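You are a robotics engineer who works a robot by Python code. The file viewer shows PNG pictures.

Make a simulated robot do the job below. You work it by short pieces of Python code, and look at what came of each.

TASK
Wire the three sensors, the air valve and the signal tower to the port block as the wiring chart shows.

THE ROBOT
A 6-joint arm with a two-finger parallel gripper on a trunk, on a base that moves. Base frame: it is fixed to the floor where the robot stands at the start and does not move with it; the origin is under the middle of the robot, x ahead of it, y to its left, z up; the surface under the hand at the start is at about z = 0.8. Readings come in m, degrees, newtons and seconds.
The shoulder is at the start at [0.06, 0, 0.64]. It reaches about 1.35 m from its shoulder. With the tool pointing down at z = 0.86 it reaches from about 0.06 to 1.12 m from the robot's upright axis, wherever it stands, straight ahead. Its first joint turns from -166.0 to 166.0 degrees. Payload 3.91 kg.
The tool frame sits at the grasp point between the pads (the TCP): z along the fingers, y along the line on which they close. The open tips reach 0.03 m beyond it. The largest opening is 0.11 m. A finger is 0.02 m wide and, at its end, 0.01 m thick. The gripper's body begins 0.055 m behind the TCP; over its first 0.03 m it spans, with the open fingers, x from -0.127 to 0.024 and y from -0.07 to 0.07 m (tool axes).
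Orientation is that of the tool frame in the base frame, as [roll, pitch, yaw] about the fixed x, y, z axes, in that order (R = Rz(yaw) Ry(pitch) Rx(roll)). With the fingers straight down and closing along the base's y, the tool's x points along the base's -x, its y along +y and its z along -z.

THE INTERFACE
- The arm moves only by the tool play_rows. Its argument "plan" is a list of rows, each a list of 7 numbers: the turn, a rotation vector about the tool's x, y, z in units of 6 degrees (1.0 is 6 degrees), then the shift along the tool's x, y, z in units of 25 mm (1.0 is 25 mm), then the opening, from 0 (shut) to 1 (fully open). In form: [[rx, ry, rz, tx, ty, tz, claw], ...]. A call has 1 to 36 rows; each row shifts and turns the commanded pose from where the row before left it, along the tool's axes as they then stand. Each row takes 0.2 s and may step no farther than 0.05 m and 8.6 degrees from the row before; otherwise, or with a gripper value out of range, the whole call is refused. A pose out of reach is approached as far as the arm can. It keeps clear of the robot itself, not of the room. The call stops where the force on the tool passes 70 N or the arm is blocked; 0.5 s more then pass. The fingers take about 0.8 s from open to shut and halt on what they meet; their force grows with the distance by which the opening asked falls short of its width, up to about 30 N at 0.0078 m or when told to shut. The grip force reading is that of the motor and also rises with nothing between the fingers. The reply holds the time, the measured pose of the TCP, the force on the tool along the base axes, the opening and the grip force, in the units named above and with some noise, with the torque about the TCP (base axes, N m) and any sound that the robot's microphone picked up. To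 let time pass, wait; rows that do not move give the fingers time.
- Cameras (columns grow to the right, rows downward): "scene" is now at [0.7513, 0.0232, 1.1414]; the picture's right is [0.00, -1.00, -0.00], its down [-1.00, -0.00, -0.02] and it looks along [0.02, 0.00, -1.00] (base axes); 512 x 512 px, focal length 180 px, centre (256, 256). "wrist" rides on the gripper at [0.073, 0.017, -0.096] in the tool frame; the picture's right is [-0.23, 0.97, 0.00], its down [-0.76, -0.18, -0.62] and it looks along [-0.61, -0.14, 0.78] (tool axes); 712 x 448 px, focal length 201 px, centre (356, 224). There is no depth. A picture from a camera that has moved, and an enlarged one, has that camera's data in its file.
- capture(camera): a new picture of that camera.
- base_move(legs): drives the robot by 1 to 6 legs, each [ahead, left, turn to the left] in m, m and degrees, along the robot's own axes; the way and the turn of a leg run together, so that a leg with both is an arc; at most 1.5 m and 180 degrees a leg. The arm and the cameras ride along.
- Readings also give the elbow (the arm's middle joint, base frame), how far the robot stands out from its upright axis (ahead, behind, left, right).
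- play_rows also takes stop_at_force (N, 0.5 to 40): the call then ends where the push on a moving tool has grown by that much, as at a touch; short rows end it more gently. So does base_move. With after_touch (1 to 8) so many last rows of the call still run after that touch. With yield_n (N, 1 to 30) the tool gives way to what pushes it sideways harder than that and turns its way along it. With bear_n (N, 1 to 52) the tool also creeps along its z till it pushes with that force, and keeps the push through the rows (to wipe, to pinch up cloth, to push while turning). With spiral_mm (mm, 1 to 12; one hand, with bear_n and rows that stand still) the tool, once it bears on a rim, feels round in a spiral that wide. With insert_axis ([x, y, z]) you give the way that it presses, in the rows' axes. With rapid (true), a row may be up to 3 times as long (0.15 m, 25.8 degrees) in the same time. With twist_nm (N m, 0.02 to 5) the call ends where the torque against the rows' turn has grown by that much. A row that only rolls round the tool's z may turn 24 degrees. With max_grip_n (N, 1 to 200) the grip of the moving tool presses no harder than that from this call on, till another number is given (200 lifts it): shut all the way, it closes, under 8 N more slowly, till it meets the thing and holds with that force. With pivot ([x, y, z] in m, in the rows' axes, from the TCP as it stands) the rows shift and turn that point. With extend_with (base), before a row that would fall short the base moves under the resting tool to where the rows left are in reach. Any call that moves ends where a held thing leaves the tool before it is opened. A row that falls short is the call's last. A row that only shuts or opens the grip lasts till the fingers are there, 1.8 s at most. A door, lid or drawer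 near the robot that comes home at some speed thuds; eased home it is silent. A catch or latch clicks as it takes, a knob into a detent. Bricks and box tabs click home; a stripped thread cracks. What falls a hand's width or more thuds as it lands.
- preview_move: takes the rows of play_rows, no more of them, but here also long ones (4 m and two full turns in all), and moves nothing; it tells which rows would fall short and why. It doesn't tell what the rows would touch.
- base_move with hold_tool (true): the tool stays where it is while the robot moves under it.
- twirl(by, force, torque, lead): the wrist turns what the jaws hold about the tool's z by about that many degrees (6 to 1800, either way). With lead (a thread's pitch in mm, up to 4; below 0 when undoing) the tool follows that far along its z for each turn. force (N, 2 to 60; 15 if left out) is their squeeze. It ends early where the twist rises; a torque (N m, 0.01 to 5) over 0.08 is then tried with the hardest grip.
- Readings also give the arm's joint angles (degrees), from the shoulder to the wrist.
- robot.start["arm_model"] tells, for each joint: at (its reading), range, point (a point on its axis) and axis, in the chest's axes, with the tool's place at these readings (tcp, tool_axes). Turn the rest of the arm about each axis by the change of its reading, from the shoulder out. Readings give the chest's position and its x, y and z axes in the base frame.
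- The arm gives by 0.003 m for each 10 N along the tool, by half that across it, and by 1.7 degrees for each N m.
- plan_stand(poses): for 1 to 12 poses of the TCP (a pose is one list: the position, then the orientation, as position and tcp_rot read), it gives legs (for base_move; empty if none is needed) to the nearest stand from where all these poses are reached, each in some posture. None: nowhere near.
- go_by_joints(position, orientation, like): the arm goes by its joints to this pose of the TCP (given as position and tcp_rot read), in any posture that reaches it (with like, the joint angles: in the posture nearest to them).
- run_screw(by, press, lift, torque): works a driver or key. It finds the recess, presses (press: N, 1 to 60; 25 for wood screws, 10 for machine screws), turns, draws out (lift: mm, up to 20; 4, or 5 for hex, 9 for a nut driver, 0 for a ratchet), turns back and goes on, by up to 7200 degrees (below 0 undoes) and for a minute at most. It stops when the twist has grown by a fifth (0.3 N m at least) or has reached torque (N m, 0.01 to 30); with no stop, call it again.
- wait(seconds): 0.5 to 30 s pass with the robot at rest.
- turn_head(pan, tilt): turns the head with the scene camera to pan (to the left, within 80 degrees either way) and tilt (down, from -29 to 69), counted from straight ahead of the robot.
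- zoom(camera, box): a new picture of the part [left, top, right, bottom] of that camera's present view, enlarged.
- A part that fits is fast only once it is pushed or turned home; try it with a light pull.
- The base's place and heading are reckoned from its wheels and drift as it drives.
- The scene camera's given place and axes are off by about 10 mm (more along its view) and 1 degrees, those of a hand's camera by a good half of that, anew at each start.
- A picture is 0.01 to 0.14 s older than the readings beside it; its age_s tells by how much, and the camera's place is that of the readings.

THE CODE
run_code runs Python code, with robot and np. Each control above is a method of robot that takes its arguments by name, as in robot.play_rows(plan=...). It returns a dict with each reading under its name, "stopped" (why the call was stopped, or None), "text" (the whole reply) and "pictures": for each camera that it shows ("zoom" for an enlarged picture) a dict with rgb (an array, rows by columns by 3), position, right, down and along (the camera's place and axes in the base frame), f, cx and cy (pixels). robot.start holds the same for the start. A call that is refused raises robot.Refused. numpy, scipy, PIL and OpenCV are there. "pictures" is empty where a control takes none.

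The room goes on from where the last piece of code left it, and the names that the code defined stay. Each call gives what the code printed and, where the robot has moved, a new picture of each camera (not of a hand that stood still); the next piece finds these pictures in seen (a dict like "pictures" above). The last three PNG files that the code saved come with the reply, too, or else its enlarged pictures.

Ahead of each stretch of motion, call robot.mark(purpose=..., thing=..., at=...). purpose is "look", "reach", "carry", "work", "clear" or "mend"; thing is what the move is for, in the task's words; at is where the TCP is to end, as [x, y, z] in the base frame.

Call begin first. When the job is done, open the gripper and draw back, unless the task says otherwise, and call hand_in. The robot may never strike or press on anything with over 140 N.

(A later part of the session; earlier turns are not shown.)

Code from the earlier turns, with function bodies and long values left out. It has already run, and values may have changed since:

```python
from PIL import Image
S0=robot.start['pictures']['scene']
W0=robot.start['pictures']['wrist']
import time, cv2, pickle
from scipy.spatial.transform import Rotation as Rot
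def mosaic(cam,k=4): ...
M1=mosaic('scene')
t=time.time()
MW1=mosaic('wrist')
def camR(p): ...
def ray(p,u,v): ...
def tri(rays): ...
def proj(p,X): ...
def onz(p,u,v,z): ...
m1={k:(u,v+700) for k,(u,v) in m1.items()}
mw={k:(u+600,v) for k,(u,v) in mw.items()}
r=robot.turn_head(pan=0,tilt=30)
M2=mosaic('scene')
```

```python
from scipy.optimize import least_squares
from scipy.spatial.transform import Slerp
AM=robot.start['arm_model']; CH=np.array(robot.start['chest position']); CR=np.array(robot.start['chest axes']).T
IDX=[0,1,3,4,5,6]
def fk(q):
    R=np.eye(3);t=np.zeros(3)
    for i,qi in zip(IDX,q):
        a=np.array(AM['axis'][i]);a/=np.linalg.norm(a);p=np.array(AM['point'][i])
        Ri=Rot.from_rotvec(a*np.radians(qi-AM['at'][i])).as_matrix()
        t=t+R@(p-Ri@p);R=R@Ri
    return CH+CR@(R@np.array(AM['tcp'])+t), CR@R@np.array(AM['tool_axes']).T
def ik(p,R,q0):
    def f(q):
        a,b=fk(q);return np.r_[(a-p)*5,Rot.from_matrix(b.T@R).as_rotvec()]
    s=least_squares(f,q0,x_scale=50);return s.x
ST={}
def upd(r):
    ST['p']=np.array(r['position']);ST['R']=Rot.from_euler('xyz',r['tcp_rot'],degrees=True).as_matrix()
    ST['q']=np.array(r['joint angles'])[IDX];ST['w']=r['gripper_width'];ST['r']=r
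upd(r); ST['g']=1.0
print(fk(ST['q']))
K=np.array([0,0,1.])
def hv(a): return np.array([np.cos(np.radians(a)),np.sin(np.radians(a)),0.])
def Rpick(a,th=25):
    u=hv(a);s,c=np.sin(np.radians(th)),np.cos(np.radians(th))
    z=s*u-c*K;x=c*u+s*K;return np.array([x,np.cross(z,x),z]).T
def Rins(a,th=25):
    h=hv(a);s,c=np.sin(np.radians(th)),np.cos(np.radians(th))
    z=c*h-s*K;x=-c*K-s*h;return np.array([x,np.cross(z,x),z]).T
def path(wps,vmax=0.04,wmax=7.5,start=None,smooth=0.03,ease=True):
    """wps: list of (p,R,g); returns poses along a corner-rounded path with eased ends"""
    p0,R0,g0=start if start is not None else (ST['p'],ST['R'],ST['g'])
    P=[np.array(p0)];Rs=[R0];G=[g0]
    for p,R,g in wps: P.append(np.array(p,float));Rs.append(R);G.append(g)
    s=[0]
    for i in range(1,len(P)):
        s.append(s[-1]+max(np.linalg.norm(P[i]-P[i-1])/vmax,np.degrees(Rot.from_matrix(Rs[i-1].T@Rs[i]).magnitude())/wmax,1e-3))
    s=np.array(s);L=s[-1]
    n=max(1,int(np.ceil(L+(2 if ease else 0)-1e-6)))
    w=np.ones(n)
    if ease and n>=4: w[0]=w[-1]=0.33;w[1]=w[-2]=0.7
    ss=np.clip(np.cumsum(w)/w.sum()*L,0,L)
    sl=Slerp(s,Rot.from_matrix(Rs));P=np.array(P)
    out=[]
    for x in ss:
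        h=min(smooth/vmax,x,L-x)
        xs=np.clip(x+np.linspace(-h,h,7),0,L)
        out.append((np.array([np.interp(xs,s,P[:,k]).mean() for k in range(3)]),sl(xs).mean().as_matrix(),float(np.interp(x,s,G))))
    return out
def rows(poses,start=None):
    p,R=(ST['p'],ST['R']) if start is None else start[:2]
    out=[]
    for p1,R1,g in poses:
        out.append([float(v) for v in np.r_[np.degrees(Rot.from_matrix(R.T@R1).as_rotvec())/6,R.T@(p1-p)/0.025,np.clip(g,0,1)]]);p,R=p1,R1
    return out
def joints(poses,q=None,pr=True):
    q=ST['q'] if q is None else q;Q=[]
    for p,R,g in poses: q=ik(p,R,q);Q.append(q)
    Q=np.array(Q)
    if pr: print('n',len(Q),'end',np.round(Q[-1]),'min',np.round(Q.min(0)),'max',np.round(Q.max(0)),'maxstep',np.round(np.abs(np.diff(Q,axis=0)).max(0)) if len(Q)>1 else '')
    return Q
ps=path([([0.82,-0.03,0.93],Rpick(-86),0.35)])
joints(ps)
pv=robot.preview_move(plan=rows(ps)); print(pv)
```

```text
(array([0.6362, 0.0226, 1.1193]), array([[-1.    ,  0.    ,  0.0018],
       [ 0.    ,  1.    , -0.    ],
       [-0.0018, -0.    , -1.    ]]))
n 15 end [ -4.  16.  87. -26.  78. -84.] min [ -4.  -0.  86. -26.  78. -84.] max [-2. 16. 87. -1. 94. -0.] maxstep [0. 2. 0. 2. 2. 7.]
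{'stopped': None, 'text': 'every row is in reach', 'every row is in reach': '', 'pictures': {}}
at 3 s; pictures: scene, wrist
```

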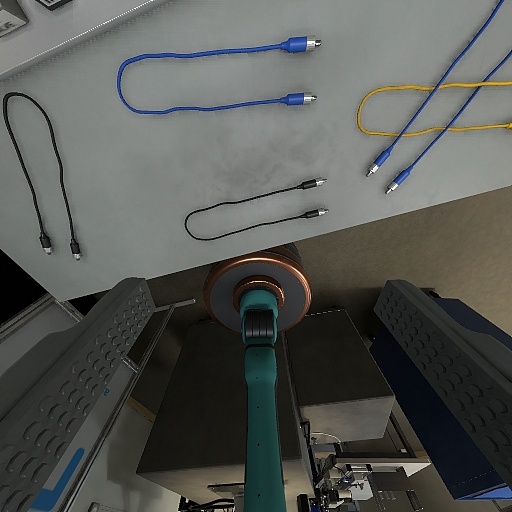

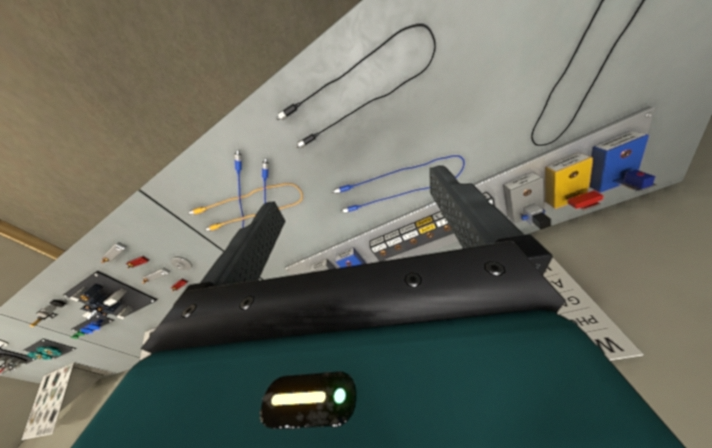

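```python
def projN(p,X):
    q=(np.array(X)-p['position'])@camR(p); return np.stack([p['cx']+p['f']*q[...,0]/q[...,2],p['cy']+p['f']*q[...,1]/q[...,2]],-1)
def rect(p,X,hw,res):
    n=int(hw/res);g=np.arange(-n,n+1)*res
    P=np.stack([X[0]-g[:,None]+0*g[None,:],X[1]-g[None,:]+0*g[:,None],X[2]+0*g[:,None]*g[None,:]],-1)
    uv=(projN(p,P)-0.5).astype(np.float32)
    return cv2.remap(p['rgb'],uv[...,0],uv[...,1],cv2.INTER_LINEAR),n
def sockfit(p,uv,z=0.85,rad=0.007,srch=0.003):
    X=onz(p,uv[0],uv[1],z);res=0.0002
    im,n=rect(p,X,rad+srch+0.002,res);im=cv2.GaussianBlur(im.astype(np.float32),(0,0),1.0)
    rr=np.arange(1,rad/res,1.0);aa=np.linspace(0,2*np.pi,48,endpoint=False)
    dx=(rr[:,None]*np.cos(aa)).astype(np.float32);dy=(rr[:,None]*np.sin(aa)).astype(np.float32)
    def cost(c):
        s=cv2.remap(im,dx+np.float32(n+c[0]),dy+np.float32(n+c[1]),cv2.INTER_LINEAR)
        return s.var(1).mean()/(s.reshape(-1,3).var(0).mean()+20)
    m=int(srch/res);best=min(((cost((i,j)),i,j) for i in range(-m,m+1,2) for j in range(-m,m+1,2)))
    c=np.array(best[1:],float)
    for st in (1,0.4,0.15):
        b=min(((cost(c+st*np.array([i,j])),i,j) for i in range(-2,3) for j in range(-2,3)));c=c+st*np.array(b[1:])
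    return proj(p,X+np.array([-c[1]*res,-c[0]*res,0])),b[0]
OBS=[]   # name, cam, pos, R, xy, sigma(rad), view id
def addobs(name,p,uv,sig_px,vid,cam=None):
    OBS.append(dict(n=name,cam=cam or p['cam'],pos=np.array(p['position']),R=Rot.from_matrix(camR(p)).as_matrix(),xy=np.array([(uv[0]-p['cx'])/p['f'],(uv[1]-p['cy'])/p['f']]),s=sig_px/p['f'],v=vid))
SOCK=['IN1','IN2','IN3','SAFE','OUT1','OUT2','OUT3','METAL','TOWER','AIR','GATE','PHOTO']
S0['cam']='scene'
s0=dict(IN1=(117,182),IN2=(141,176),IN3=(164.5,169),SAFE=(188,162.5),OUT1=(211,156),OUT2=(234,149.5),OUT3=(257,143),METAL=(313.4,134),TOWER=(361.7,120.3),AIR=(70.5,202.6),GATE=(24,215.5))
for vid,p,d,sg in (('M1',M1,m1,0.7),('MW1',MW1,mw,0.8),('S0',S0,s0,0.35)):
    for k,uv in d.items():
        if k in SOCK:
            u,c=sockfit(p,uv);print(vid,k,np.round(u-uv,1),round(c,2),end='; ');addobs(k,p,u,sg,vid)
        else: addobs(k,p,uv,2.0,vid)
sc=2048/1932
for k,uv in dict(A1=(1212,160),A2=(1195,368),B1=(1233,679),B2=(1239,793),D1=(1384,665),D2=(1457,729)).items(): addobs(k,M2,np.array(uv)*sc,2.0,'M2')
CAL={'scene':np.zeros(6),'wrist':np.zeros(6)};PT={}
def truecam(pos,R,cam,cal=None):
    c=(cal or CAL)[cam];return pos+R@c[:3],R@Rot.from_rotvec(c[3:]).as_matrix()
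def fix(p,cam=None):
    q=dict(p);o,R=truecam(np.array(p['position']),Rot.from_matrix(camR(p)).as_matrix(),cam or p['cam'])
    q['position']=o;q['right'],q['down'],q['along']=R.T;return q
def BA(pr=True):
    names=sorted({o['n'] for o in OBS if len({b['v'] for b in OBS if b['n']==o['n']})>1})
    ob=[o for o in OBS if o['n'] in names];views=sorted({o['v'] for o in ob})
    X0=[]
    for n in names:
        rs=[]
        for o in ob:
            if o['n']==n:
                a,R=truecam(o['pos'],o['R'],o['cam']);d=R@np.r_[o['xy'],1];rs.append((a,d/np.linalg.norm(d)))
        X0.append(PT.get(n,tri(rs)[0]))
    pos=np.array([o['pos'] for o in ob]);RR=np.array([o['R'] for o in ob]);xy=np.array([o['xy'] for o in ob]);sg=np.array([o['s'] for o in ob])
    ci=np.array([o['cam']=='wrist' for o in ob]).astype(int);ni=np.array([names.index(o['n']) for o in ob]);vi=np.array([views.index(o['v']) for o in ob])
    nN=len(names)
    def f(x,raw=False):
        c=x[:12].reshape(2,6);X=x[12:12+3*nN].reshape(-1,3);V=x[12+3*nN:].reshape(-1,6)
        d=c[ci]+V[vi]
        q=np.einsum('nji,nj->ni',RR,X[ni]-pos)-d[:,:3];q=Rot.from_rotvec(d[:,3:]).inv().apply(q)
        e=(q[:,:2]/q[:,2:]-xy)/sg[:,None]
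        if raw: return e
        return np.r_[e.ravel(),(c/np.array([[.01,.01,.015,.02,.02,.02],[.006,.006,.009,.012,.012,.012]])).ravel(),(V/np.array([2e-4]*3+[6e-4]*3)).ravel()]
    s=least_squares(f,np.r_[CAL['scene'],CAL['wrist'],np.ravel(X0),np.zeros(6*len(views))],x_scale=1e-3,loss='soft_l1',f_scale=2)
    CAL['scene']=s.x[:6];CAL['wrist']=s.x[6:12];sd=np.sqrt(np.diag(np.linalg.inv(s.jac.T@s.jac)))
    for i,n in enumerate(names): PT[n]=s.x[12+3*i:15+3*i]
    e=f(s.x,True)
    if pr:
        print('\nrms',np.sqrt((e**2).mean()),'worst',[(ob[i]['n'],ob[i]['v'],np.round(e[i],1)) for i in np.argsort(-np.abs(e).max(1))[:4]])
        for j,c in enumerate(CAL): print(c,np.round(CAL[c][:3]*1e3,1),np.round(np.degrees(CAL[c][3:]),2),'sd',np.round(sd[6*j:6*j+3]*1e3,1),np.round(np.degrees(sd[6*j+3:6*j+6]),2))
        for i,n in enumerate(names): print(n,PT[n],np.round(sd[12+3*i:15+3*i]*1e3,1))
BA()
```

```text
M1 IN1 [-0.1 -0.4] 0.01; M1 IN2 [-0.   0.1] 0.01; M1 IN3 [ 0.4 -0.3] 0.01; M1 SAFE [0.4 0. ] 0.01; M1 OUT1 [-0.   0.3] 0.01; M1 OUT2 [0.6 0.4] 0.01; M1 OUT3 [1.2 0.3] 0.01; M1 METAL [0.1 0.2] 0.01; M1 TOWER [0.7 0.5] 0.01; M1 AIR [-0.  -0.1] 0.01; M1 GATE [-1.   1.1] 0.01; MW1 OUT3 [-0.1  0.4] 0.02; MW1 OUT2 [0.4 0.3] 0.01; MW1 OUT1 [0.1 0.9] 0.02; MW1 SAFE [-0.   0.2] 0.01; MW1 IN3 [0.5 0.2] 0.02; MW1 METAL [0.5 0.7] 0.03; MW1 AIR [0.1 0.9] 0.02; MW1 GATE [1.1 0.8] 0.02; MW1 PHOTO [0.9 0.9] 0.03; S0 IN1 [-0.5  0.4] 0.09; S0 IN2 [-0.7 -0.5] 0.09; S0 IN3 [-0.4 -0.2] 0.08; S0 SAFE [-0.5 -0.2] 0.07; S0 OUT1 [ 0.  -0.4] 0.06; S0 OUT2 [ 0.4 -0.3] 0.11; S0 OUT3 [ 0.4 -0.5] 0.09; S0 METAL [ 0.  -0.2] 0.14; S0 TOWER [ 0.1 -0.2] 0.13; S0 AIR [-0.1 -0.1] 0.13; S0 GATE [-0.1  0.2] 0.09; 
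rms 0.22841104391238112 worst [('D1', 'MW1', array([-0.8,  0.6])), ('D2', 'M2', array([0.2, 0.6])), ('B2', 'M2', array([0.6, 0.1])), ('D1', 'M1', array([-0.6,  0. ]))]
scene [-1.3 -1.6 -8.1] [ 1.37  1.01 -0.49] sd [5.8 2.1 4.3] [0.75 0.16 0.08]
wrist [-0.7 -0.2 -2.5] [ 0.41 -0.11 -0.05] sd [5.2 5.5 3.6] [0.62 0.33 0.16]
A1 [ 0.8399 -0.0669  0.789 ] [ 8.9  7.8 20.7]
A2 [ 0.7815 -0.0713  0.7884] [ 7.1  7.9 20.6]
AIR [0.8596 0.351  0.8286] [ 8.8 14.3 17.7]
B1 [ 0.6646 -0.1121  0.7864] [ 6.   9.3 21.2]
B2 [ 0.6078 -0.1276  0.7858] [ 7.  10.2 22.2]
D1 [ 0.6714 -0.1856  0.7856] [ 5.9 12.5 21.6]
D2 [ 0.6416 -0.2332  0.7854] [ 6.3 14.9 22.2]
GATE [0.8352 0.4308 0.8283] [ 8.  17.3 17.6]
IN1 [0.8978 0.272  0.8276] [10.5 11.9 18.8]
IN2 [0.9102 0.2291 0.8293] [11.  10.2 18.8]
IN3 [0.923  0.187  0.8296] [11.5  8.3 18.2]
METAL [ 0.9924 -0.0831  0.831 ] [15.1  8.5 19.1]
OUT1 [0.9487 0.1032 0.83  ] [12.7  6.1 18.5]
OUT2 [0.9614 0.0612 0.8303] [13.4  5.6 18.7]
OUT3 [0.9742 0.0193 0.8305] [14.1  5.8 18.8]
SAFE [0.9358 0.1451 0.8297] [12.1  7.1 18.4]
TOWER [ 1.0202 -0.1732  0.831 ] [16.8 12.4 19.7]
sFR [ 1.0177 -0.2931  0.795 ] [17.6 18.6 22.2]
at 3 s; pictures: none, as the robot has not moved
```

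```python
def go(wps,vmax=0.04,wmax=7.5,smooth=0.03,ease=True,pr=True,**kw):
    ps=path(wps,vmax,wmax,smooth=smooth,ease=ease); joints(ps,pr=pr)
    assert len(ps)<=36,len(ps)
    r=robot.play_rows(plan=rows(ps),**kw); upd(r); ST['g']=ps[-1][2]
    e=Rot.from_matrix(ST['R']@ps[-1][1].T).as_rotvec()
    print('stopped:',r['stopped'],'p',ST['p'],'err mm',np.round((ST['p']-ps[-1][0])*1e3,1),'deg',np.round(np.degrees(e),2),'F',r['ft_force'],'w',r['gripper_width'],r['gripper_force'],'q',ST['q'])
    for l in r['text'].split('\n'):
        if l.split(':')[0] not in ('clock','position','tcp_rot','ft_force','ft_torque','gripper_width','gripper_force','joint angles','elbow','robot x, y, heading','stands out','chest position','chest axes','head pan, tilt'): print('  >',l)
    return r
def save(im,name,w=None):
    im=Image.fromarray(im)
    if w: im=im.resize((w,int(im.height*w/im.width)),Image.LANCZOS)
    im.save(name)
robot.mark(purpose='reach',thing='blue lead, first plug',at=[0.835,-0.04,0.83])
Rm=Slerp([0,1],Rot.from_matrix([ST['R'],Rpick(-86)]))(0.5).as_matrix()
r=go([([0.745,-0.005,1.0],Rm,0.65)])
M3=mosaic('scene');MW3=mosaic('wrist')
```

```text
n 9 end [ -3.  10.  86. -13.  89. -42.] min [ -3.  -0.  86. -13.  89. -42.] max [-2. 10. 86. -0. 94.  0.] maxstep [0. 2. 0. 2. 1. 6.]
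stopped: None p [ 0.7447 -0.0041  1.0008] err mm [-0.3  0.9  0.8] deg [-0.03 -0.17 -0.21] F [-0.5, -0.5, -0.3] w 0.0716 0.1 q [ -3.4   9.8  86.3 -12.5  89.  -42.1]
  > joints allow a turn about the tool's z of: [210.0, -130.0]
at 7 s; pictures: scene, wrist, 099_zoom.png, 100_zoom.png, 101_zoom.png
```

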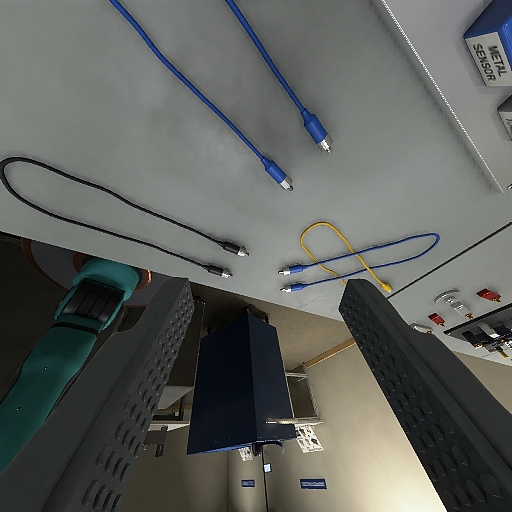

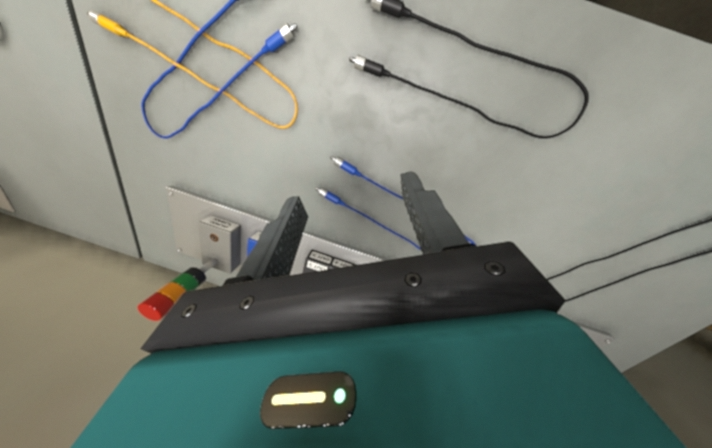

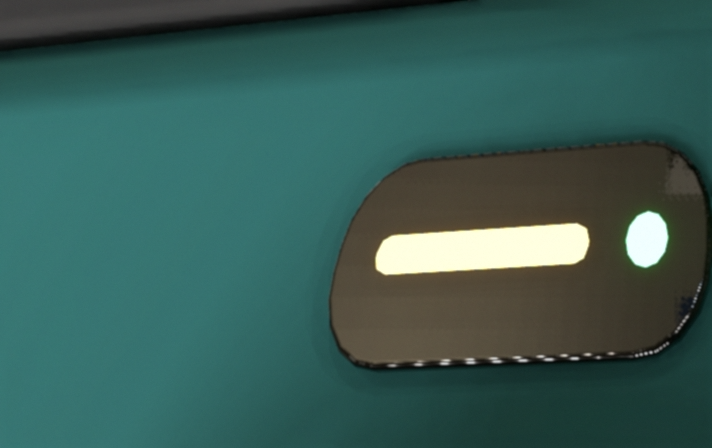

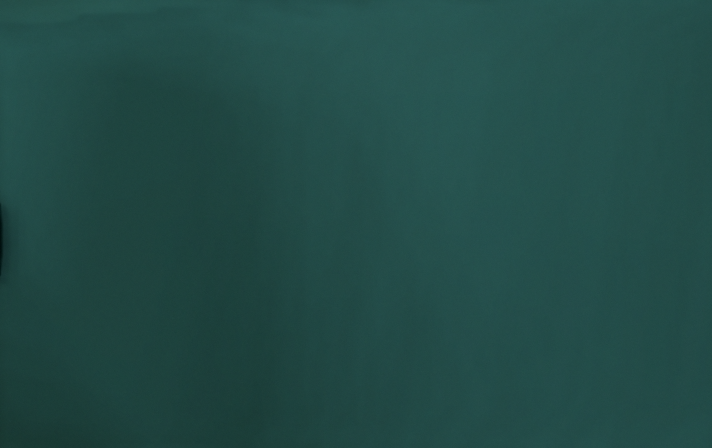

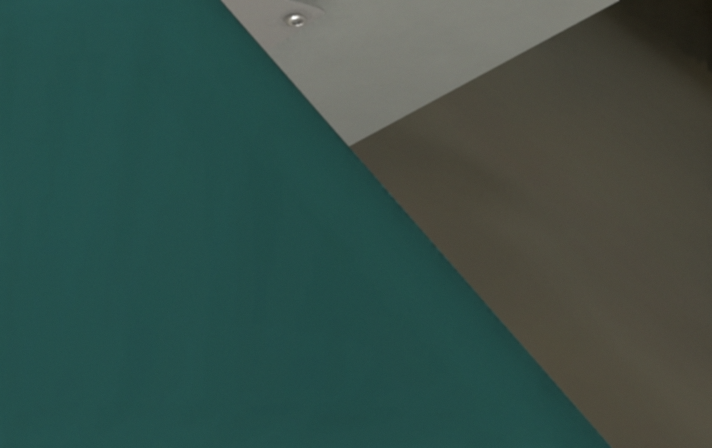

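```python
def crop(p,uv,h=50,k=2):
    M=np.array([[1/k,0,uv[0]-h-0.5+0.5/k],[0,1/k,uv[1]-h-0.5+0.5/k]])
    return cv2.warpAffine(p['rgb'],M,(2*h*k,2*h*k),flags=cv2.INTER_CUBIC|cv2.WARP_INVERSE_MAP)
def sheet(items,name='s.png',h=50,k=2,cols=5):
    T=2*h*k;out=np.zeros((T*int(np.ceil(len(items)/cols)),T*cols,3),np.uint8)
    for i,(p,uv,l) in enumerate(items):
        c=crop(p,uv,h,k).copy();cv2.drawMarker(c,(T//2,T//2),(255,0,0),cv2.MARKER_CROSS,7,1)
        cv2.putText(c,l,(3,14),0,0.5,(255,255,0),1);cv2.rectangle(c,(0,0),(T-1,T-1),(0,0,0),1)
        out[(i//cols)*T:(i//cols+1)*T,(i%cols)*T:(i%cols+1)*T]=c
    save(out,name)
def inview(p,X,m=10):
    q=camR(p).T@(X-p['position'])
    if q[2]<0.01: return False
    u=proj(p,X);H,W=p['rgb'].shape[:2];return m<u[0]<W-m and m<u[1]<H-m
IT=[]
for vid,p in (('M3',M3),('MW3',MW3)):
    for n in ['A1','A2','B1','B2','D1','D2','sFR','TOWER']:
        if inview(fix(p),PT[n]): IT.append((p,proj(fix(p),PT[n]),vid+' '+n))
sheet(IT,h=50,k=2)
print([(l,np.round(u)) for p,u,l in IT])
```

```text
[('M3 A1', array([1333.,  606.])), ('M3 A2', array([1179.,  754.])), ('M3 B1', array([1004., 1013.])), ('M3 B2', array([ 938., 1098.])), ('M3 D1', array([1120., 1085.])), ('M3 D2', array([1129., 1156.])), ('MW3 A1', array([1256.,  750.])), ('MW3 A2', array([1315.,  628.])), ('MW3 B1', array([1388.,  244.])), ('MW3 D1', array([1184.,  112.])), ('MW3 sFR', array([682., 770.])), ('MW3 TOWER', array([854., 947.]))]
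at 7 s; pictures: s.png
```

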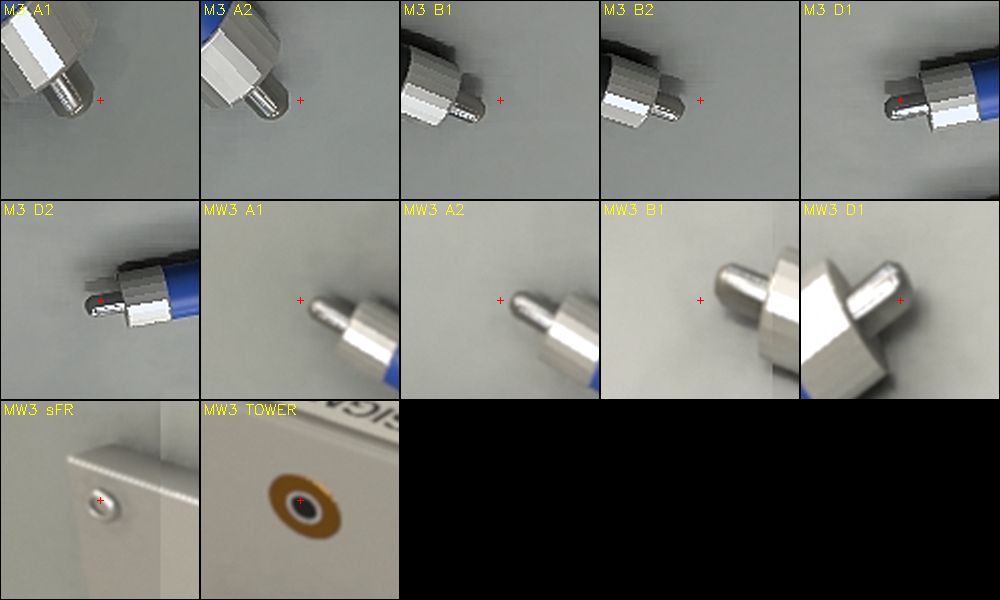

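```python
off=[(-10,7.5),(-10,8.5),(-8,6.5),(-8.5,6.5),(-7.5,5),(-7,3.5),(5,.5),(6,-1),(8,-12.5),(3.5,-16),(2,2),(2.5,3)]
for (p,u,l),o in zip(IT,off):
    vid,n=l.split()
    if n in SOCK: addobs(n,p,sockfit(p,u+o)[0],0.7,vid)
    else: addobs(n,p,u+o,1.5,vid)
BA()
Z=0.80
im=np.zeros((10,10,3),np.uint8)
im1,n=rect(fix(M3),np.r_[PT['A1'][:2]+[0,0.027],PT['A1'][2]],0.04,0.0002)
im2,n=rect(fix(M2),np.r_[PT['A1'][:2]+[0,0.027],PT['A1'][2]],0.04,0.0002)
save(np.hstack([im1,im2]),'s.png')
```

```text
rms 0.3017821604139134 worst [('D1', 'MW1', array([-1.8,  0.4])), ('sFR', 'MW1', array([ 1. , -0.1])), ('D2', 'MW1', array([-0.9,  0.4])), ('D2', 'M1', array([-0.7, -0.2]))]
scene [ -3.8   0.9 -11.1] [ 0.75  1.01 -0.52] sd [1.6 0.8 0.9] [0.15 0.13 0.08]
wrist [ 1.5  1.6 -1.8] [ 0.65 -0.14 -0.05] sd [2.2 2.2 0.7] [0.27 0.14 0.11]
A1 [ 0.8306 -0.061   0.8041] [2.1 2.4 3.9]
A2 [ 0.7742 -0.0651  0.8045] [1.4 2.3 3.7]
AIR [0.8499 0.3417 0.8419] [2.2 2.  4.1]
B1 [ 0.6612 -0.1052  0.8021] [0.7 2.6 3.7]
B2 [ 0.6066 -0.1193  0.803 ] [0.8 2.7 3.5]
D1 [ 0.6677 -0.1763  0.801 ] [0.7 3.2 3.7]
D2 [ 0.6391 -0.2217  0.8017] [0.8 3.6 3.6]
GATE [0.8263 0.4186 0.8418] [2.1 2.9 4.3]
IN1 [0.8865 0.2654 0.8408] [3.  3.8 6.3]
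IN2 [0.8985 0.224  0.8423] [3.1 3.1 6.1]
IN3 [0.9108 0.1835 0.8425] [2.7 1.  3.7]
METAL [ 0.9775 -0.0765  0.8437] [3.2 2.5 3.5]
OUT1 [0.9355 0.1027 0.8429] [2.9 1.2 3.6]
OUT2 [0.9477 0.0623 0.8432] [2.9 1.4 3.6]
OUT3 [0.9599 0.022  0.8434] [3.1 1.7 3.5]
SAFE [0.9232 0.1432 0.8426] [2.8 1.  3.7]
TOWER [ 1.0027 -0.1617  0.8455] [3.1 2.9 2.9]
sFR [ 1.0007 -0.277   0.8102] [4.3 4.6 4.5]
at 7 s; pictures: s.png
```

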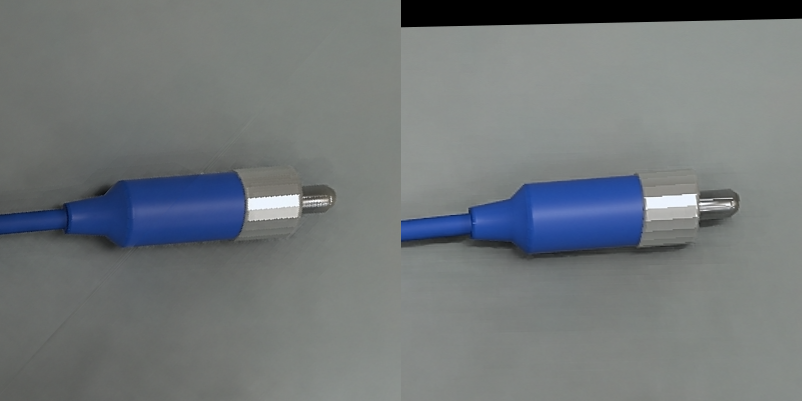

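```python
TH=20; GT=np.array([-0.002,0,0.027]); SG=0.031
def pickpose(tip,a,th=TH):
    R=Rpick(a,th); return tip-SG*hv(a)-R@GT,R
p,R=pickpose(PT['A1'],-85.3)
r=go([(p+[0,0,0.06],R,0.34)])
M4=mosaic('scene');MW4=mosaic('wrist')
IT=[]
for vid,p in (('M4',M4),('MW4',MW4)):
    for n in ['A1','A2','B1','B2','D1','D2','sFR','TOWER','METAL']:
        if inview(fix(p),PT[n]): IT.append((p,proj(fix(p),PT[n]),vid+' '+n))
sheet(IT,h=50,k=2)
```

```text
n 9 end [ -4.  18.  89. -21.  74. -85.] min [ -4.  11.  86. -21.  74. -85.] max [ -3.  18.  89. -13.  88. -44.] maxstep [0. 1. 0. 1. 2. 6.]
stopped: None p [ 0.8239 -0.0236  0.8912] err mm [-3.5 -0.8  1. ] deg [-0.11  0.09  0.17] F [-0.3, -0.2, 0.2] w 0.0373 0.0 q [ -3.5  17.   89.  -20.9  74.4 -85.6]
  > joints allow a turn about the tool's z of: [250.0, -80.0]
at 9 s; pictures: scene, wrist, s.png
```

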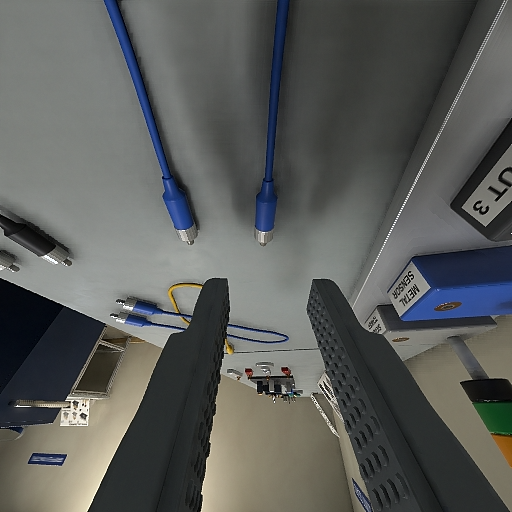

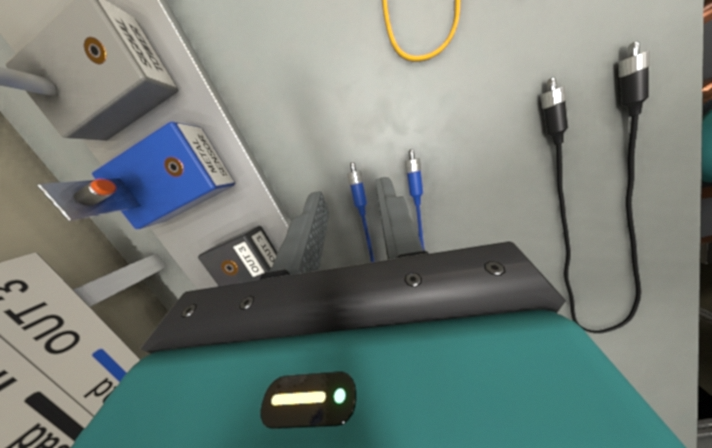

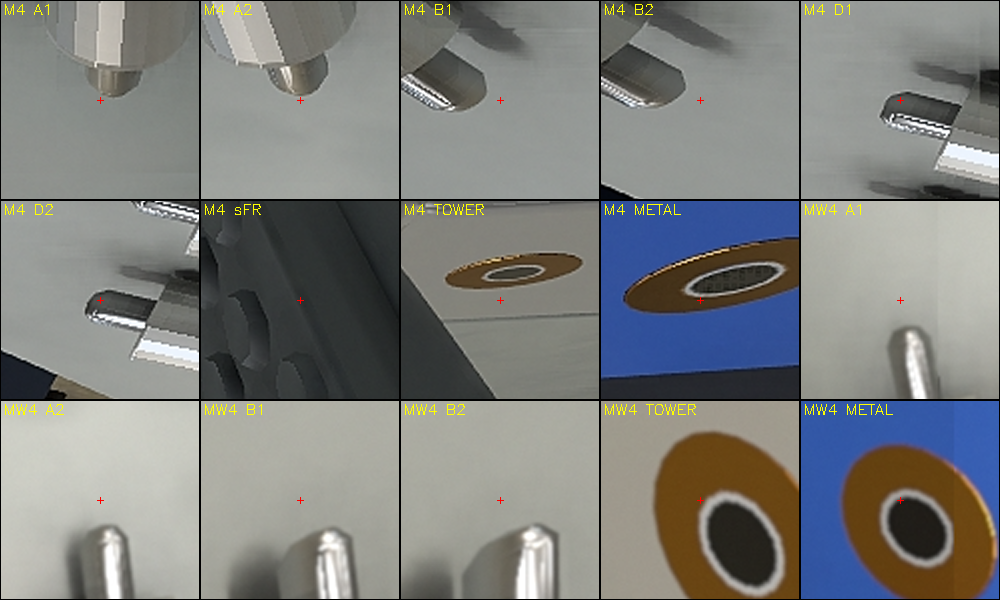

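```python
off={'M4 B1':(-8,-0.5),'M4 B2':(-8.5,-3),'M4 D1':(-9,6),'M4 D2':(-7.5,3.5),'M4 TOWER':(7,-13),'M4 METAL':(16,-10),'MW4 A1':(4,13),'MW4 A2':(3.5,12),'MW4 B1':(13,14.5),'MW4 B2':(15,13.5),'MW4 TOWER':(21,21),'MW4 METAL':(9,14),'M4 A1':(6,-3),'M4 A2':(1,-3)}
for (p,u,l) in IT:
    if l not in off: continue
    vid,n=l.split();o=off[l]
    if n in SOCK:
        uu,c=sockfit(fix(p),u+o,z=0.843);print(l,np.round(uu-u,1),round(c,2));addobs(n,p,uu,0.7,vid)
    else: addobs(n,p,u+o,2.5,vid)
uu,c=sockfit(fix(MW4),np.array([229.5,268.5])*4,z=0.843);print(uu/4,c);addobs('OUT3',MW4,uu,0.7,'MW4')
BA()
for p in (MW1,MW3,MW4): print(p['position'])
print(ST['R'].T@(MW4['position']-ST['p']), ST['R'].T@(r['pictures']['wrist']['position']-ST['p']))
print(ST['R'].T@(M4['position']-ST['p']))
print(r['text'])
save(np.zeros((8,8,3),np.uint8),'s.png')
```

```text
M4 TOWER [  6.9 -13.3] 0.11
M4 METAL [ 17.1 -10.1] 0.04
MW4 TOWER [20.9 22.2] 0.0
MW4 METAL [ 8.4 14.2] 0.01
[229.2956 268.1492] 0.0050826636

rms 0.444069075055833 worst [('D1', 'MW1', array([-1.8,  1. ])), ('B2', 'MW4', array([-1.2, -0.3])), ('D1', 'M3', array([0.1, 1. ])), ('B2', 'M4', array([-1. ,  0.8]))]
scene [ -7.3   1.1 -12.2] [ 0.4   1.05 -0.53] sd [0.6 0.5 0.6] [0.09 0.09 0.07]
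wrist [ 4.1  2.8 -2. ] [ 0.92 -0.12 -0.13] sd [0.7 0.9 0.5] [0.11 0.09 0.08]
A1 [ 0.8273 -0.0576  0.8079] [0.5 0.6 1.2]
A2 [ 0.7716 -0.062   0.808 ] [0.4 0.6 1.1]
AIR [0.8468 0.3423 0.8447] [1.  1.3 2.1]
B1 [ 0.6596 -0.1015  0.8066] [0.4 0.7 1.1]
B2 [ 0.6054 -0.1158  0.807 ] [0.6 0.8 1.1]
D1 [ 0.6663 -0.1709  0.8074] [0.5 0.9 1.2]
D2 [ 0.638  -0.2158  0.8077] [0.6 1.1 1.3]
GATE [0.8234 0.4187 0.8446] [1.  1.7 2.2]
IN1 [0.8833 0.2668 0.8433] [1.9 3.6 5.2]
IN2 [0.8952 0.2257 0.8447] [2.  3.  5.1]
IN3 [0.9073 0.1854 0.845 ] [1.2 0.7 2. ]
METAL [ 0.9743 -0.0728  0.8448] [0.9 0.6 0.9]
OUT1 [0.9319 0.1053 0.8452] [1.3 0.6 2. ]
OUT2 [0.944  0.0652 0.8454] [1.3 0.5 2. ]
OUT3 [0.9569 0.0251 0.8445] [0.8 0.5 0.9]
SAFE [0.9196 0.1454 0.845 ] [1.2 0.6 2. ]
TOWER [ 1.0006 -0.1585  0.8449] [1.  0.8 0.9]
sFR [ 0.9968 -0.2722  0.8119] [3.2 2.9 3.5]
[0.5675 0.0401 1.2114]
[ 0.6889 -0.0234  1.1077]
[ 0.812  -0.0604  1.005 ]
Traceback (most recent call last):
  File "code14", line 12, in <module>
    print(ST['R'].T@(MW4['position']-ST['p']), ST['R'].T@(r['pictures']['wrist']['position']-ST['p']))
                                                          ~~~~~~~~~~~~~^^^^^^^^^
KeyError: 'wrist'
at 9 s; pictures: none, as the robot has not moved
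```

```python
print(ST['R'].T@(MW4['position']-ST['p']), ST['R'].T@(M4['position']-ST['p']))
print(ST['r']['text'])
ZA=0.8075
def topview(p,c,hw=0.04,res=0.0002,z=None):
    X=np.array([c[0],c[1],ZA if z is None else z]);im,n=rect(fix(p),X,hw,res);return im.copy(),X,n,res
def drawplug(im,X,n,res,tip,a,col=(255,0,0)):
    u=hv(a);v=np.cross(K,u)
    prof=[(0,0),(.001,.002),(.0026,.0026),(.0095,.0026),(.0095,.0065),(.02,.0065),(.02,-.0065),(.02,.0065),(.042,.0065),(.046,.0035),(.054,.0027),(.054,0)]
    for sg in (1,-1):
        pts=np.array([[n-(q[1]-X[1])/res,n-(q[0]-X[0])/res] for q in [tip-s*u+sg*rr*v for s,rr in prof]])
        cv2.polylines(im,[np.round(pts*16).astype(np.int32)],False,col,1,cv2.LINE_AA,4)
ims=[]
for p in (M4,MW4,M3):
    im,X,n,res=topview(p,PT['A1']-0.027*hv(-85.3));drawplug(im,X,n,res,PT['A1'],-85.3);ims.append(im)
save(np.hstack(ims),'s.png')
```

```text
[ 0.0726  0.0152 -0.0946] [-0.0542 -0.0008 -0.0258]
clock: 9.4
position: [0.8239, -0.0236, 0.8912]
tcp_rot: [179.9, -20.1, -85.1]
ft_force: [-0.3, -0.2, 0.2]
ft_torque: [0.01, -0.01, 0.01]
gripper_width: 0.0373
gripper_force: 0.0
joint angles: [-3.5, 17.0, 0.0, 89.0, -20.9, 74.4, -85.6]
elbow: [0.2771, 0.013, 1.1955]
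joints allow a turn about the tool's z of: [250.0, -80.0]
robot x, y, heading: [0.0, 0.0029, 0.2]
stands out: [0.881, 0.305, 0.305, 0.305]
chest position: [0.0615, 0.0008, 0.6384]
chest axes: [[1.0, 0.0, -0.0044], [0.0, 1.0, -0.0002], [0.0044, 0.0002, 1.0]]
head pan, tilt: [0.1, 30.0]
at 9 s; pictures: s.png
```

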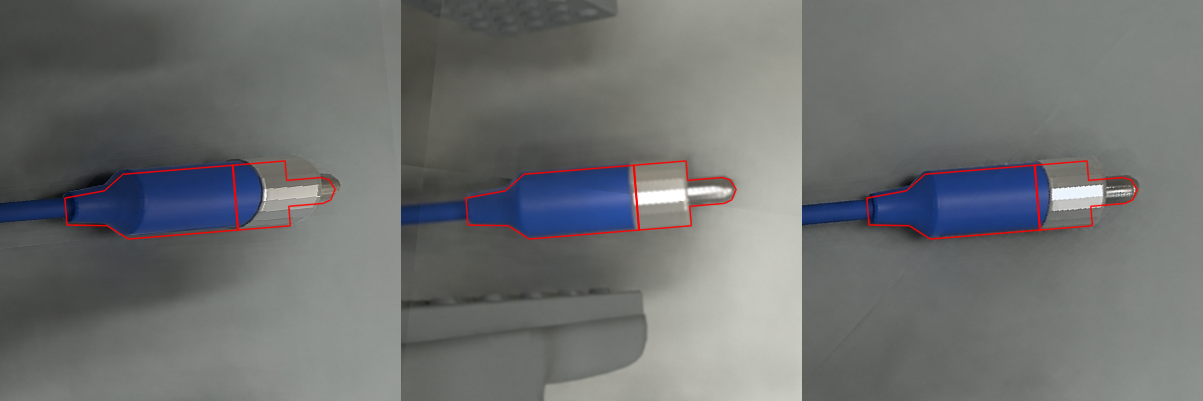

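```python
R00=Rot.from_euler('xyz',robot.start['tcp_rot'],degrees=True).as_matrix()
WOFF=R00.T@(W0['position']-np.array(robot.start['position'])); WROT=R00.T@Rot.from_matrix(camR(W0)).as_matrix()
print(WOFF,WROT.T)
def toolfrom(pw):
    R=Rot.from_matrix(camR(pw)).as_matrix()@WROT.T; return np.array(pw['position'])-R@WOFF,R
def now():
    return toolfrom(robot.capture(camera='wrist')['pictures']['wrist'])
def rv(Ra,Rb): return np.round(np.degrees(Rot.from_matrix(Ra@Rb.T).as_rotvec()),2)
for pw in (MW1,MW3,MW4): print(toolfrom(pw)[0], Rot.from_matrix(toolfrom(pw)[1]).as_euler('xyz',degrees=True))
for i in range(3):
    a,b=now();print(a,Rot.from_matrix(b).as_euler('xyz',degrees=True))
print(ST['p']-np.array([-3.5,-0.8,1.0])*1e-3, rv(b,Rpick(-85.3,20)), rv(toolfrom(MW3)[1],Rm))
c=robot.capture(camera='wrist');print(c['text'],c['taken'])
```

```text
[ 0.0721  0.0172 -0.0947] [[-0.2295  0.9733  0.0005]
 [-0.7615 -0.1792 -0.6229]
 [-0.6062 -0.1433  0.7823]]
[0.6395 0.023  1.1166] [-179.9955   -0.0541 -179.9015]
[ 0.7432 -0.0056  1.0019] [-174.3165  -12.3548 -134.1599]
[ 0.8255 -0.0238  0.8912] [179.6747 -20.0478 -84.8871]
[ 0.8255 -0.0238  0.8912] [179.6747 -20.0478 -84.8871]
[ 0.8255 -0.0238  0.8912] [179.6747 -20.0478 -84.8871]
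[ 0.8255 -0.0238  0.8912] [179.6747 -20.0478 -84.8871]
[ 0.8274 -0.0228  0.8902] [-0.07  0.3   0.3 ] [ 0.01 -0.19  0.02]
taken
at 9 s; pictures: none, as the robot has not moved
```

```python
r=robot.wait(seconds=0.5);upd(r);print(r['text'])
a,b=now();print(a,Rot.from_matrix(b).as_euler('xyz',degrees=True))
```

```text
clock: 9.9
position: [0.8238, -0.0235, 0.8907]
tcp_rot: [179.9, -20.1, -85.1]
ft_force: [-0.8, 0.2, 0.6]
mean force: [0.22, 0.09, -0.33]
ft_torque: [0.04, 0.02, 0.0]
gripper_width: 0.0373
gripper_force: 0.1
joint angles: [-3.5, 17.0, 0.0, 89.1, -20.9, 74.4, -85.6]
elbow: [0.2771, 0.013, 1.1955]
robot x, y, heading: [0.0, 0.0029, 0.2]
stands out: [0.881, 0.305, 0.305, 0.305]
chest position: [0.0615, 0.0008, 0.6384]
chest axes: [[1.0, 0.0, -0.0044], [0.0, 1.0, -0.0002], [0.0044, 0.0002, 1.0]]
head pan, tilt: [0.1, 30.0]
[ 0.8254 -0.0238  0.8907] [179.6732 -20.0502 -84.8921]
at 10 s; pictures: scene, wrist
```

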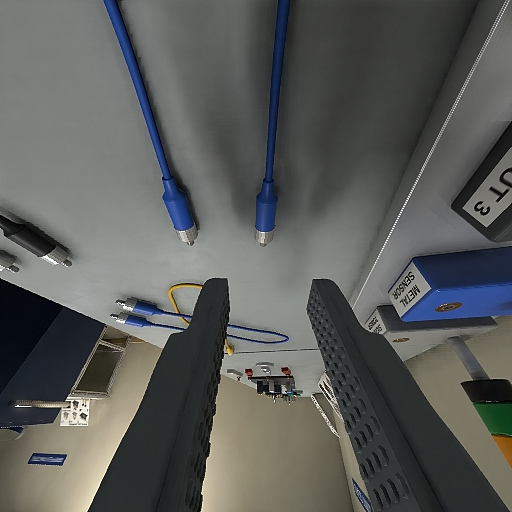

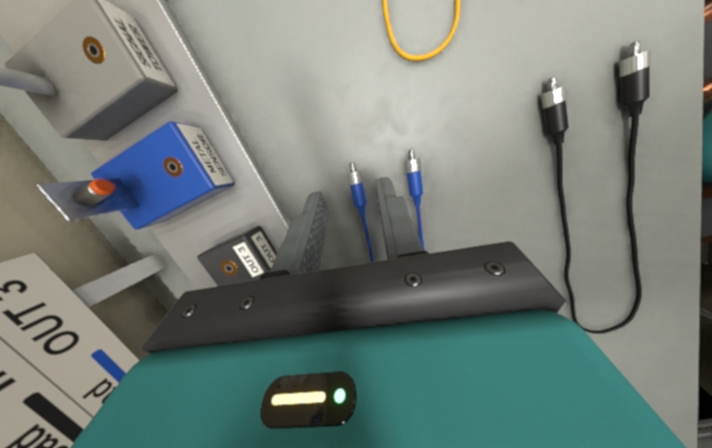

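```python
for ms,mw_ in ((M2,MW1),(M3,MW3),(M4,MW4),(seen['scene'],seen['wrist'])):
    p,R=toolfrom(mw_);print(R.T@(ms['position']-p),np.round(Rot.from_matrix(R.T@camR(ms)).as_euler('zyx',degrees=True),2))
print(ST['R'].T@(seen['scene']['position']-ST['p']),np.round(Rot.from_matrix(ST['R'].T@camR(seen['scene'])).as_euler('zyx',degrees=True),2))
print(fk(ST['q'])[0],Rot.from_matrix(fk(ST['q'])[1]).as_euler('xyz',degrees=True))
print(fk([-3.4,9.8,86.3,-12.5,89.,-42.1])[0])
```

```text
[-0.0539  0.     -0.0256] [-89.9   29.96  -0.11]
[-0.0553  0.0007 -0.0256] [-89.81  29.98  -0.21]
[-0.0546  0.0007 -0.0258] [-89.82  30.02  -0.06]
[-0.0545  0.0007 -0.0259] [-89.82  30.02  -0.06]
[-0.0541 -0.0008 -0.0259] [-90.04  29.97  -0.1 ]
[ 0.8216 -0.0245  0.8943] [-179.9568  -20.1082  -85.1372]
[ 0.74   -0.0046  1.0055]
at 10 s; pictures: none, as the robot has not moved
```

```python
def line(p0,p1,R,g,step):
    n=max(1,int(np.ceil(np.linalg.norm(p1-p0)/step-1e-6)));return [(p0+(p1-p0)*(i+1)/n,R,g) for i in range(n)]
def play(ps,extra=[],**kw):
    r=robot.play_rows(plan=rows(ps)+extra,**kw);upd(r);ST['g']=(extra[-1][6] if extra else ps[-1][2])
    print('stopped:',r['stopped'],'p',ST['p'],'err mm',np.round((ST['p']-ps[-1][0])*1e3,1),'deg',rv(ST['R'],ps[-1][1]),'F',r['ft_force'],r.get('mean force',''),'w',r['gripper_width'],r['gripper_force'])
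    for l in r['text'].split('\n'):
        if l.split(':')[0] not in ('clock','position','tcp_rot','ft_force','ft_torque','gripper_width','gripper_force','joint angles','elbow','robot x, y, heading','stands out','chest position','chest axes','head pan, tilt','mean force',"joints allow a turn about the tool's z of"): print('  >',l)
    return r
pg,Rg=pickpose(PT['A1'],-85.3);print(pg)
robot.mark(purpose='reach',thing='blue lead, first plug',at=list(pg))
r=go([(pg+[0,0,0.005],Rg,0.3)],vmax=0.02)
r=play(line(ST['p'],pg-[0,0,0.005],Rg,0.3,0.001),stop_at_force=2.5)
save(np.zeros((8,8,3),np.uint8),'s.png')
```

```text
[ 0.8241 -0.0194  0.834 ]
n 5 end [ -4.  19.  93. -21.  70. -83.] min [ -4.  17.  89. -21.  70. -85.] max [ -4.  19.  93. -21.  74. -83.] maxstep [0. 0. 1. 0. 2. 1.]
stopped: None p [ 0.8275 -0.0199  0.8391] err mm [ 3.4 -0.5  0.1] deg [-0.12  0.18  0.23] F [-0.8, -0.6, 0.5] w 0.0338 0.0 q [ -3.8  18.4  92.6 -21.5  69.9 -83.5]
  > joints allow a turn about the tool's z of: [250.0, -90.0]
stopped: stopped in row 11: the force on the tool changed by as much as was asked; the commanded pose now lies on the row's line, as far along as the tool got p [ 0.8247 -0.0196  0.8319] err mm [ 0.6 -0.2  2.9] deg [ 0.41 -0.16 -0.43] F [0.9, -0.4, 0.6]  w 0.0337 0.0
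  > stopped in row 11: the force on the tool changed by as much as was asked; the commanded pose now lies on the row's line, as far along as the tool got
at 14 s; pictures: scene, wrist, s.png
```

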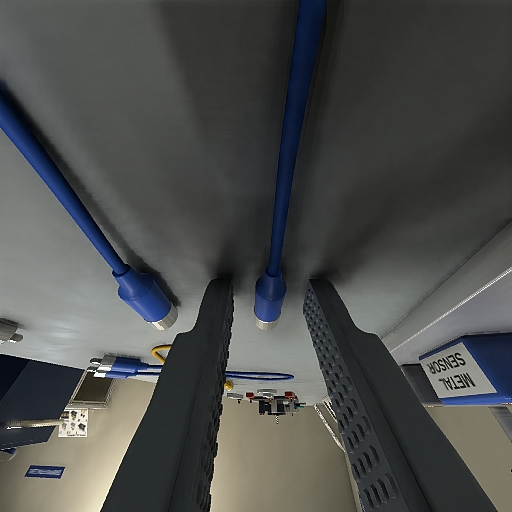

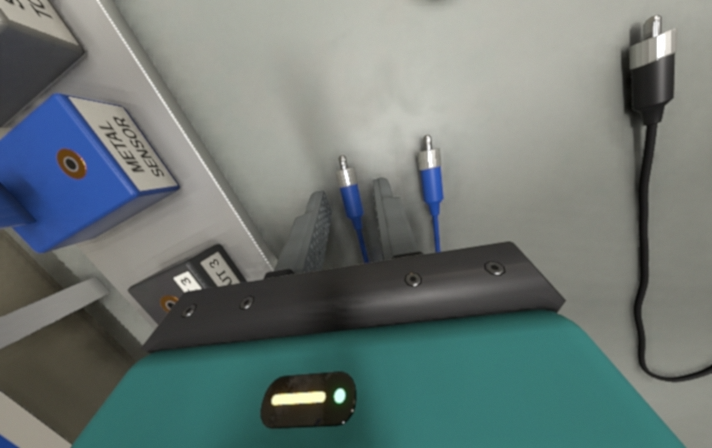

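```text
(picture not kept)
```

```python
VIEW={}
def snap(vid):
    s=mosaic('scene');w=mosaic('wrist')
    VIEW[vid]=dict(p=ST['p'].copy(),R=ST['R'].copy(),scene=s,wrist=w,w=ST['w']);return s,w
def blank(): save(np.zeros((8,8,3),np.uint8),'s.png')
M5,MW5=snap(5)
ST['cp']=np.array([0.8254,-0.0193,0.8319]);ST['cR']=Rot.from_rotvec(np.radians([.26,-.1,-.19])).as_matrix()@Rg
STD=('clock','position','tcp_rot','ft_force','ft_torque','gripper_width','gripper_force','joint angles','elbow','robot x, y, heading','stands out','chest position','chest axes','head pan, tilt','mean force',"joints allow a turn about the tool's z of")
def play(ps,**kw):
    st=(ST['cp'],ST['cR']);r=robot.play_rows(plan=rows(ps,st),**kw);upd(r);ST['g']=ps[-1][2]
    ST['cp'],ST['cR']=ps[-1][0].copy(),ps[-1][1].copy()
    if r['stopped']:
        P=[st[0]]+[q[0] for q in ps];best=None
        for i in range(len(ps)):
            d=P[i+1]-P[i];t=np.clip((ST['p']-P[i])@d/(d@d+1e-12),0,1);c=P[i]+t*d;e=np.linalg.norm(c-ST['p'])
            if best is None or e<best[0]: best=(e,c,ps[i][1])
        ST['cp'],ST['cR']=best[1],best[2]
    print('t',r['clock'],'p',ST['p'],'err mm',np.round((ST['p']-ps[-1][0])*1e3,1),'deg',rv(ST['R'],ps[-1][1]),'F',r['ft_force'],r.get('mean force',''),'w',r['gripper_width'],r['gripper_force'],'q',ST['q'])
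    for l in r['text'].split('\n'):
        if l.split(':')[0] not in STD: print('  >',l)
    return r
def plan(wps,vmax=0.04,wmax=7.5,smooth=0.03,ease=True): return path(wps,vmax,wmax,start=(ST['cp'],ST['cR'],ST['g']),smooth=smooth,ease=ease)
def go(wps,vmax=0.04,wmax=7.5,smooth=0.03,ease=True,**kw):
    ps=plan(wps,vmax,wmax,smooth,ease);assert len(ps)<=36,len(ps)
    return play(ps,**kw)
r=play([(ST['cp']+[0,0,0.0004],ST['cR'],0.3),(ST['cp']+[0,0,0.0004],ST['cR'],0.0),(ST['cp']+[0,0,0.0004],ST['cR'],0.0)])
M6,MW6=snap(6)
a=crop(M6,(1075,1210),200,1);b=crop(MW6,(1410,790),200,1);save(np.hstack([a,b]),'s.png')
```

```text
t 15.3 p [ 0.8237 -0.0191  0.8321] err mm [-1.7  0.2 -0.2] deg [ 0.14  0.13 -0.11] F [-0.4, 1.5, 0.7] [-0.18, 0.22, 0.7] w 0.0127 30.1 q [ -3.7  18.3  93.4 -21.1  69.  -82.9]
at 15 s; pictures: scene, wrist, s.png
```

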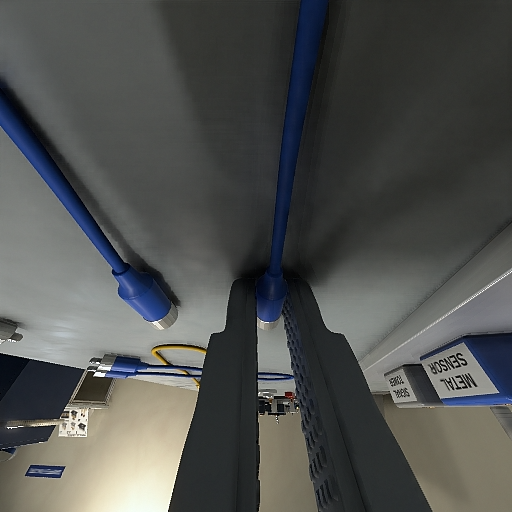

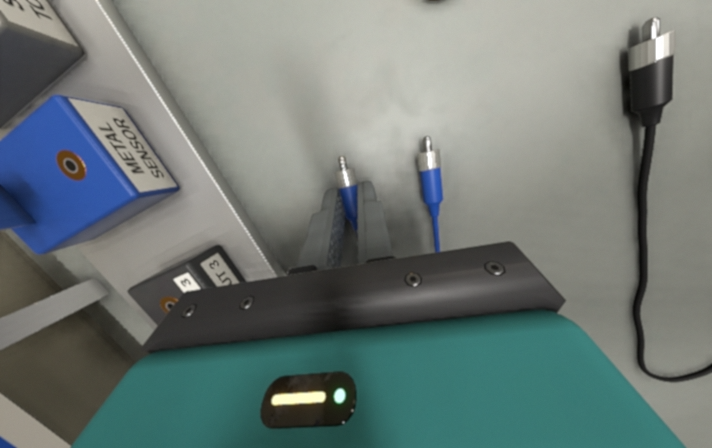

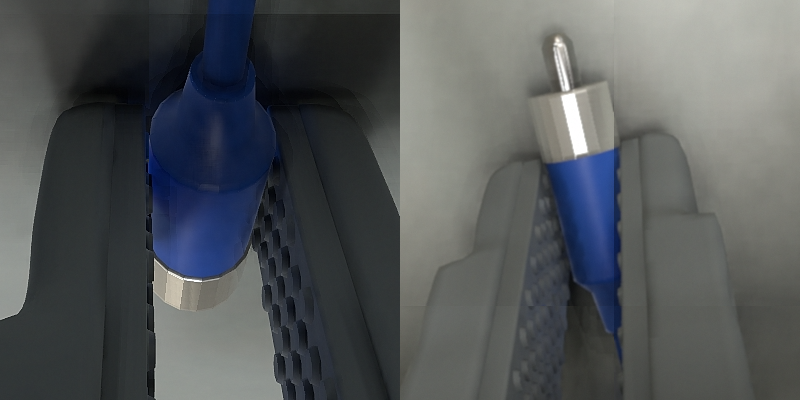

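```python
ER=hv(17.2-90);EN=hv(17.2);O=PT['SAFE'].copy()
def tf(X): X=np.array(X);return np.stack([(X-O)@ER,(X-O)@EN,X[...,2]],-1)
HP={'head':[(-.078,y,-.0335) for y in(-.05,0,.05)]+[(-.115,y,-.1) for y in(-.05,.05)],
    'body':[(x,y,z) for x in(-.026,.026) for y in(-.07,0,.07) for z in(-.055,-.085)],
    'wcam':[(.073+dx,.017+dy,-.096+dz) for dx,dy,dz in[(.02,0,0),(.014,.014,0),(.014,-.014,0),(.014,0,.014),(.014,0,-.014),(0,0,.02)]],
    'fing':[(x,y,.03) for x in(-.01,.01) for y in(-.025,.025)],
    'tip':[(.028,0,.038)]}
def clear(ps,pr=True):
    out={}
    for k,v in HP.items():
        m=[]
        for p,R,g in ps:
            t=tf(p+np.array(v)@R.T);h=np.where(t[:,1]>0.022,1.0,np.where(t[:,1]>-0.042,0.845,np.where(t[:,1]>-0.07,0.812,0.80)))
            m.append((t[:,2]-h).min())
        out[k]=(round(min(m)*1e3),int(np.argmin(m)))
    if pr: print('clear',out)
def inspose(sock,a,tip_t,ax_t,h):
    """tool pose with the plug's axis down, heading a, tip h over the socket"""
    y=np.array([0,1.,0]);y-=ax_t*(y@ax_t);y/=np.linalg.norm(y)
    A=np.array([ax_t,y,np.cross(ax_t,y)]).T
    yw=np.cross(K,hv(a));B=np.array([-K,yw,np.cross(-K,yw)]).T
    R=B@A.T;return sock+h*K-R@tip_t,R
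pc,Rc=toolfrom(MW6)
TIP=ST['R'].T@(PT['A1']-ST['p']);AX=ST['R'].T@hv(-85.3);print(TIP,AX,Rc.T@(PT['A1']-pc))
TIP[1]=0;AX[1]=0;AX/=np.linalg.norm(AX)
ph,Rh=inspose(PT['OUT1'],25,TIP,AX,0.025);print(ph,rv(Rh,Rins(25,20)))
def mid(Ra,Rb,t): return Slerp([0,1],Rot.from_matrix([Ra,Rb]))(t).as_matrix()
wps=[(ST['cp']+[0,0.005,0.05],ST['cR'],0),(ph-0.035*hv(25)+[0,-0.02,0.035],mid(ST['cR'],Rh,0.8),0),(ph,Rh,0)]
ps=plan(wps);Q=joints(ps);clear(ps);print(np.round(Q[:,3:]).T)
print(robot.preview_move(plan=rows(ps,(ST['cp'],ST['cR'])))['text'])
```

```text
[ 0.0283 -0.0006  0.0358] [ 0.942  -0.0052  0.3354] [0.0285 0.     0.0356]
[0.9099 0.0951 0.9088] [ 0.17 -0.36 -0.  ]
n 18 end [  -1.   13.  107.  110.   24. -120.] min [  -4.   10.   89.  -21.   24. -120.] max [  2.  19. 107. 110.  72. -74.] maxstep [ 1.  1.  2. 18.  4. 13.]
clear {'head': (50, 0), 'body': (76, 0), 'wcam': (53, 17), 'fing': (14, 0), 'tip': (19, 0)}
[[ -21.  -20.  -17.  -11.   -6.   -1.    5.   10.   16.   22.   29.   36.   45.   55.   69.   88.  102.  110.]
 [  70.   72.   72.   70.   67.   64.   60.   57.   53.   49.   45.   40.   36.   32.   28.   25.   24.   24.]
 [ -83.  -84.  -83.  -81.  -79.  -78.  -76.  -75.  -74.  -74.  -75.  -76.  -79.  -83.  -91. -104. -114. -120.]]
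every row is in reach
at 15 s; pictures: scene, wrist
```

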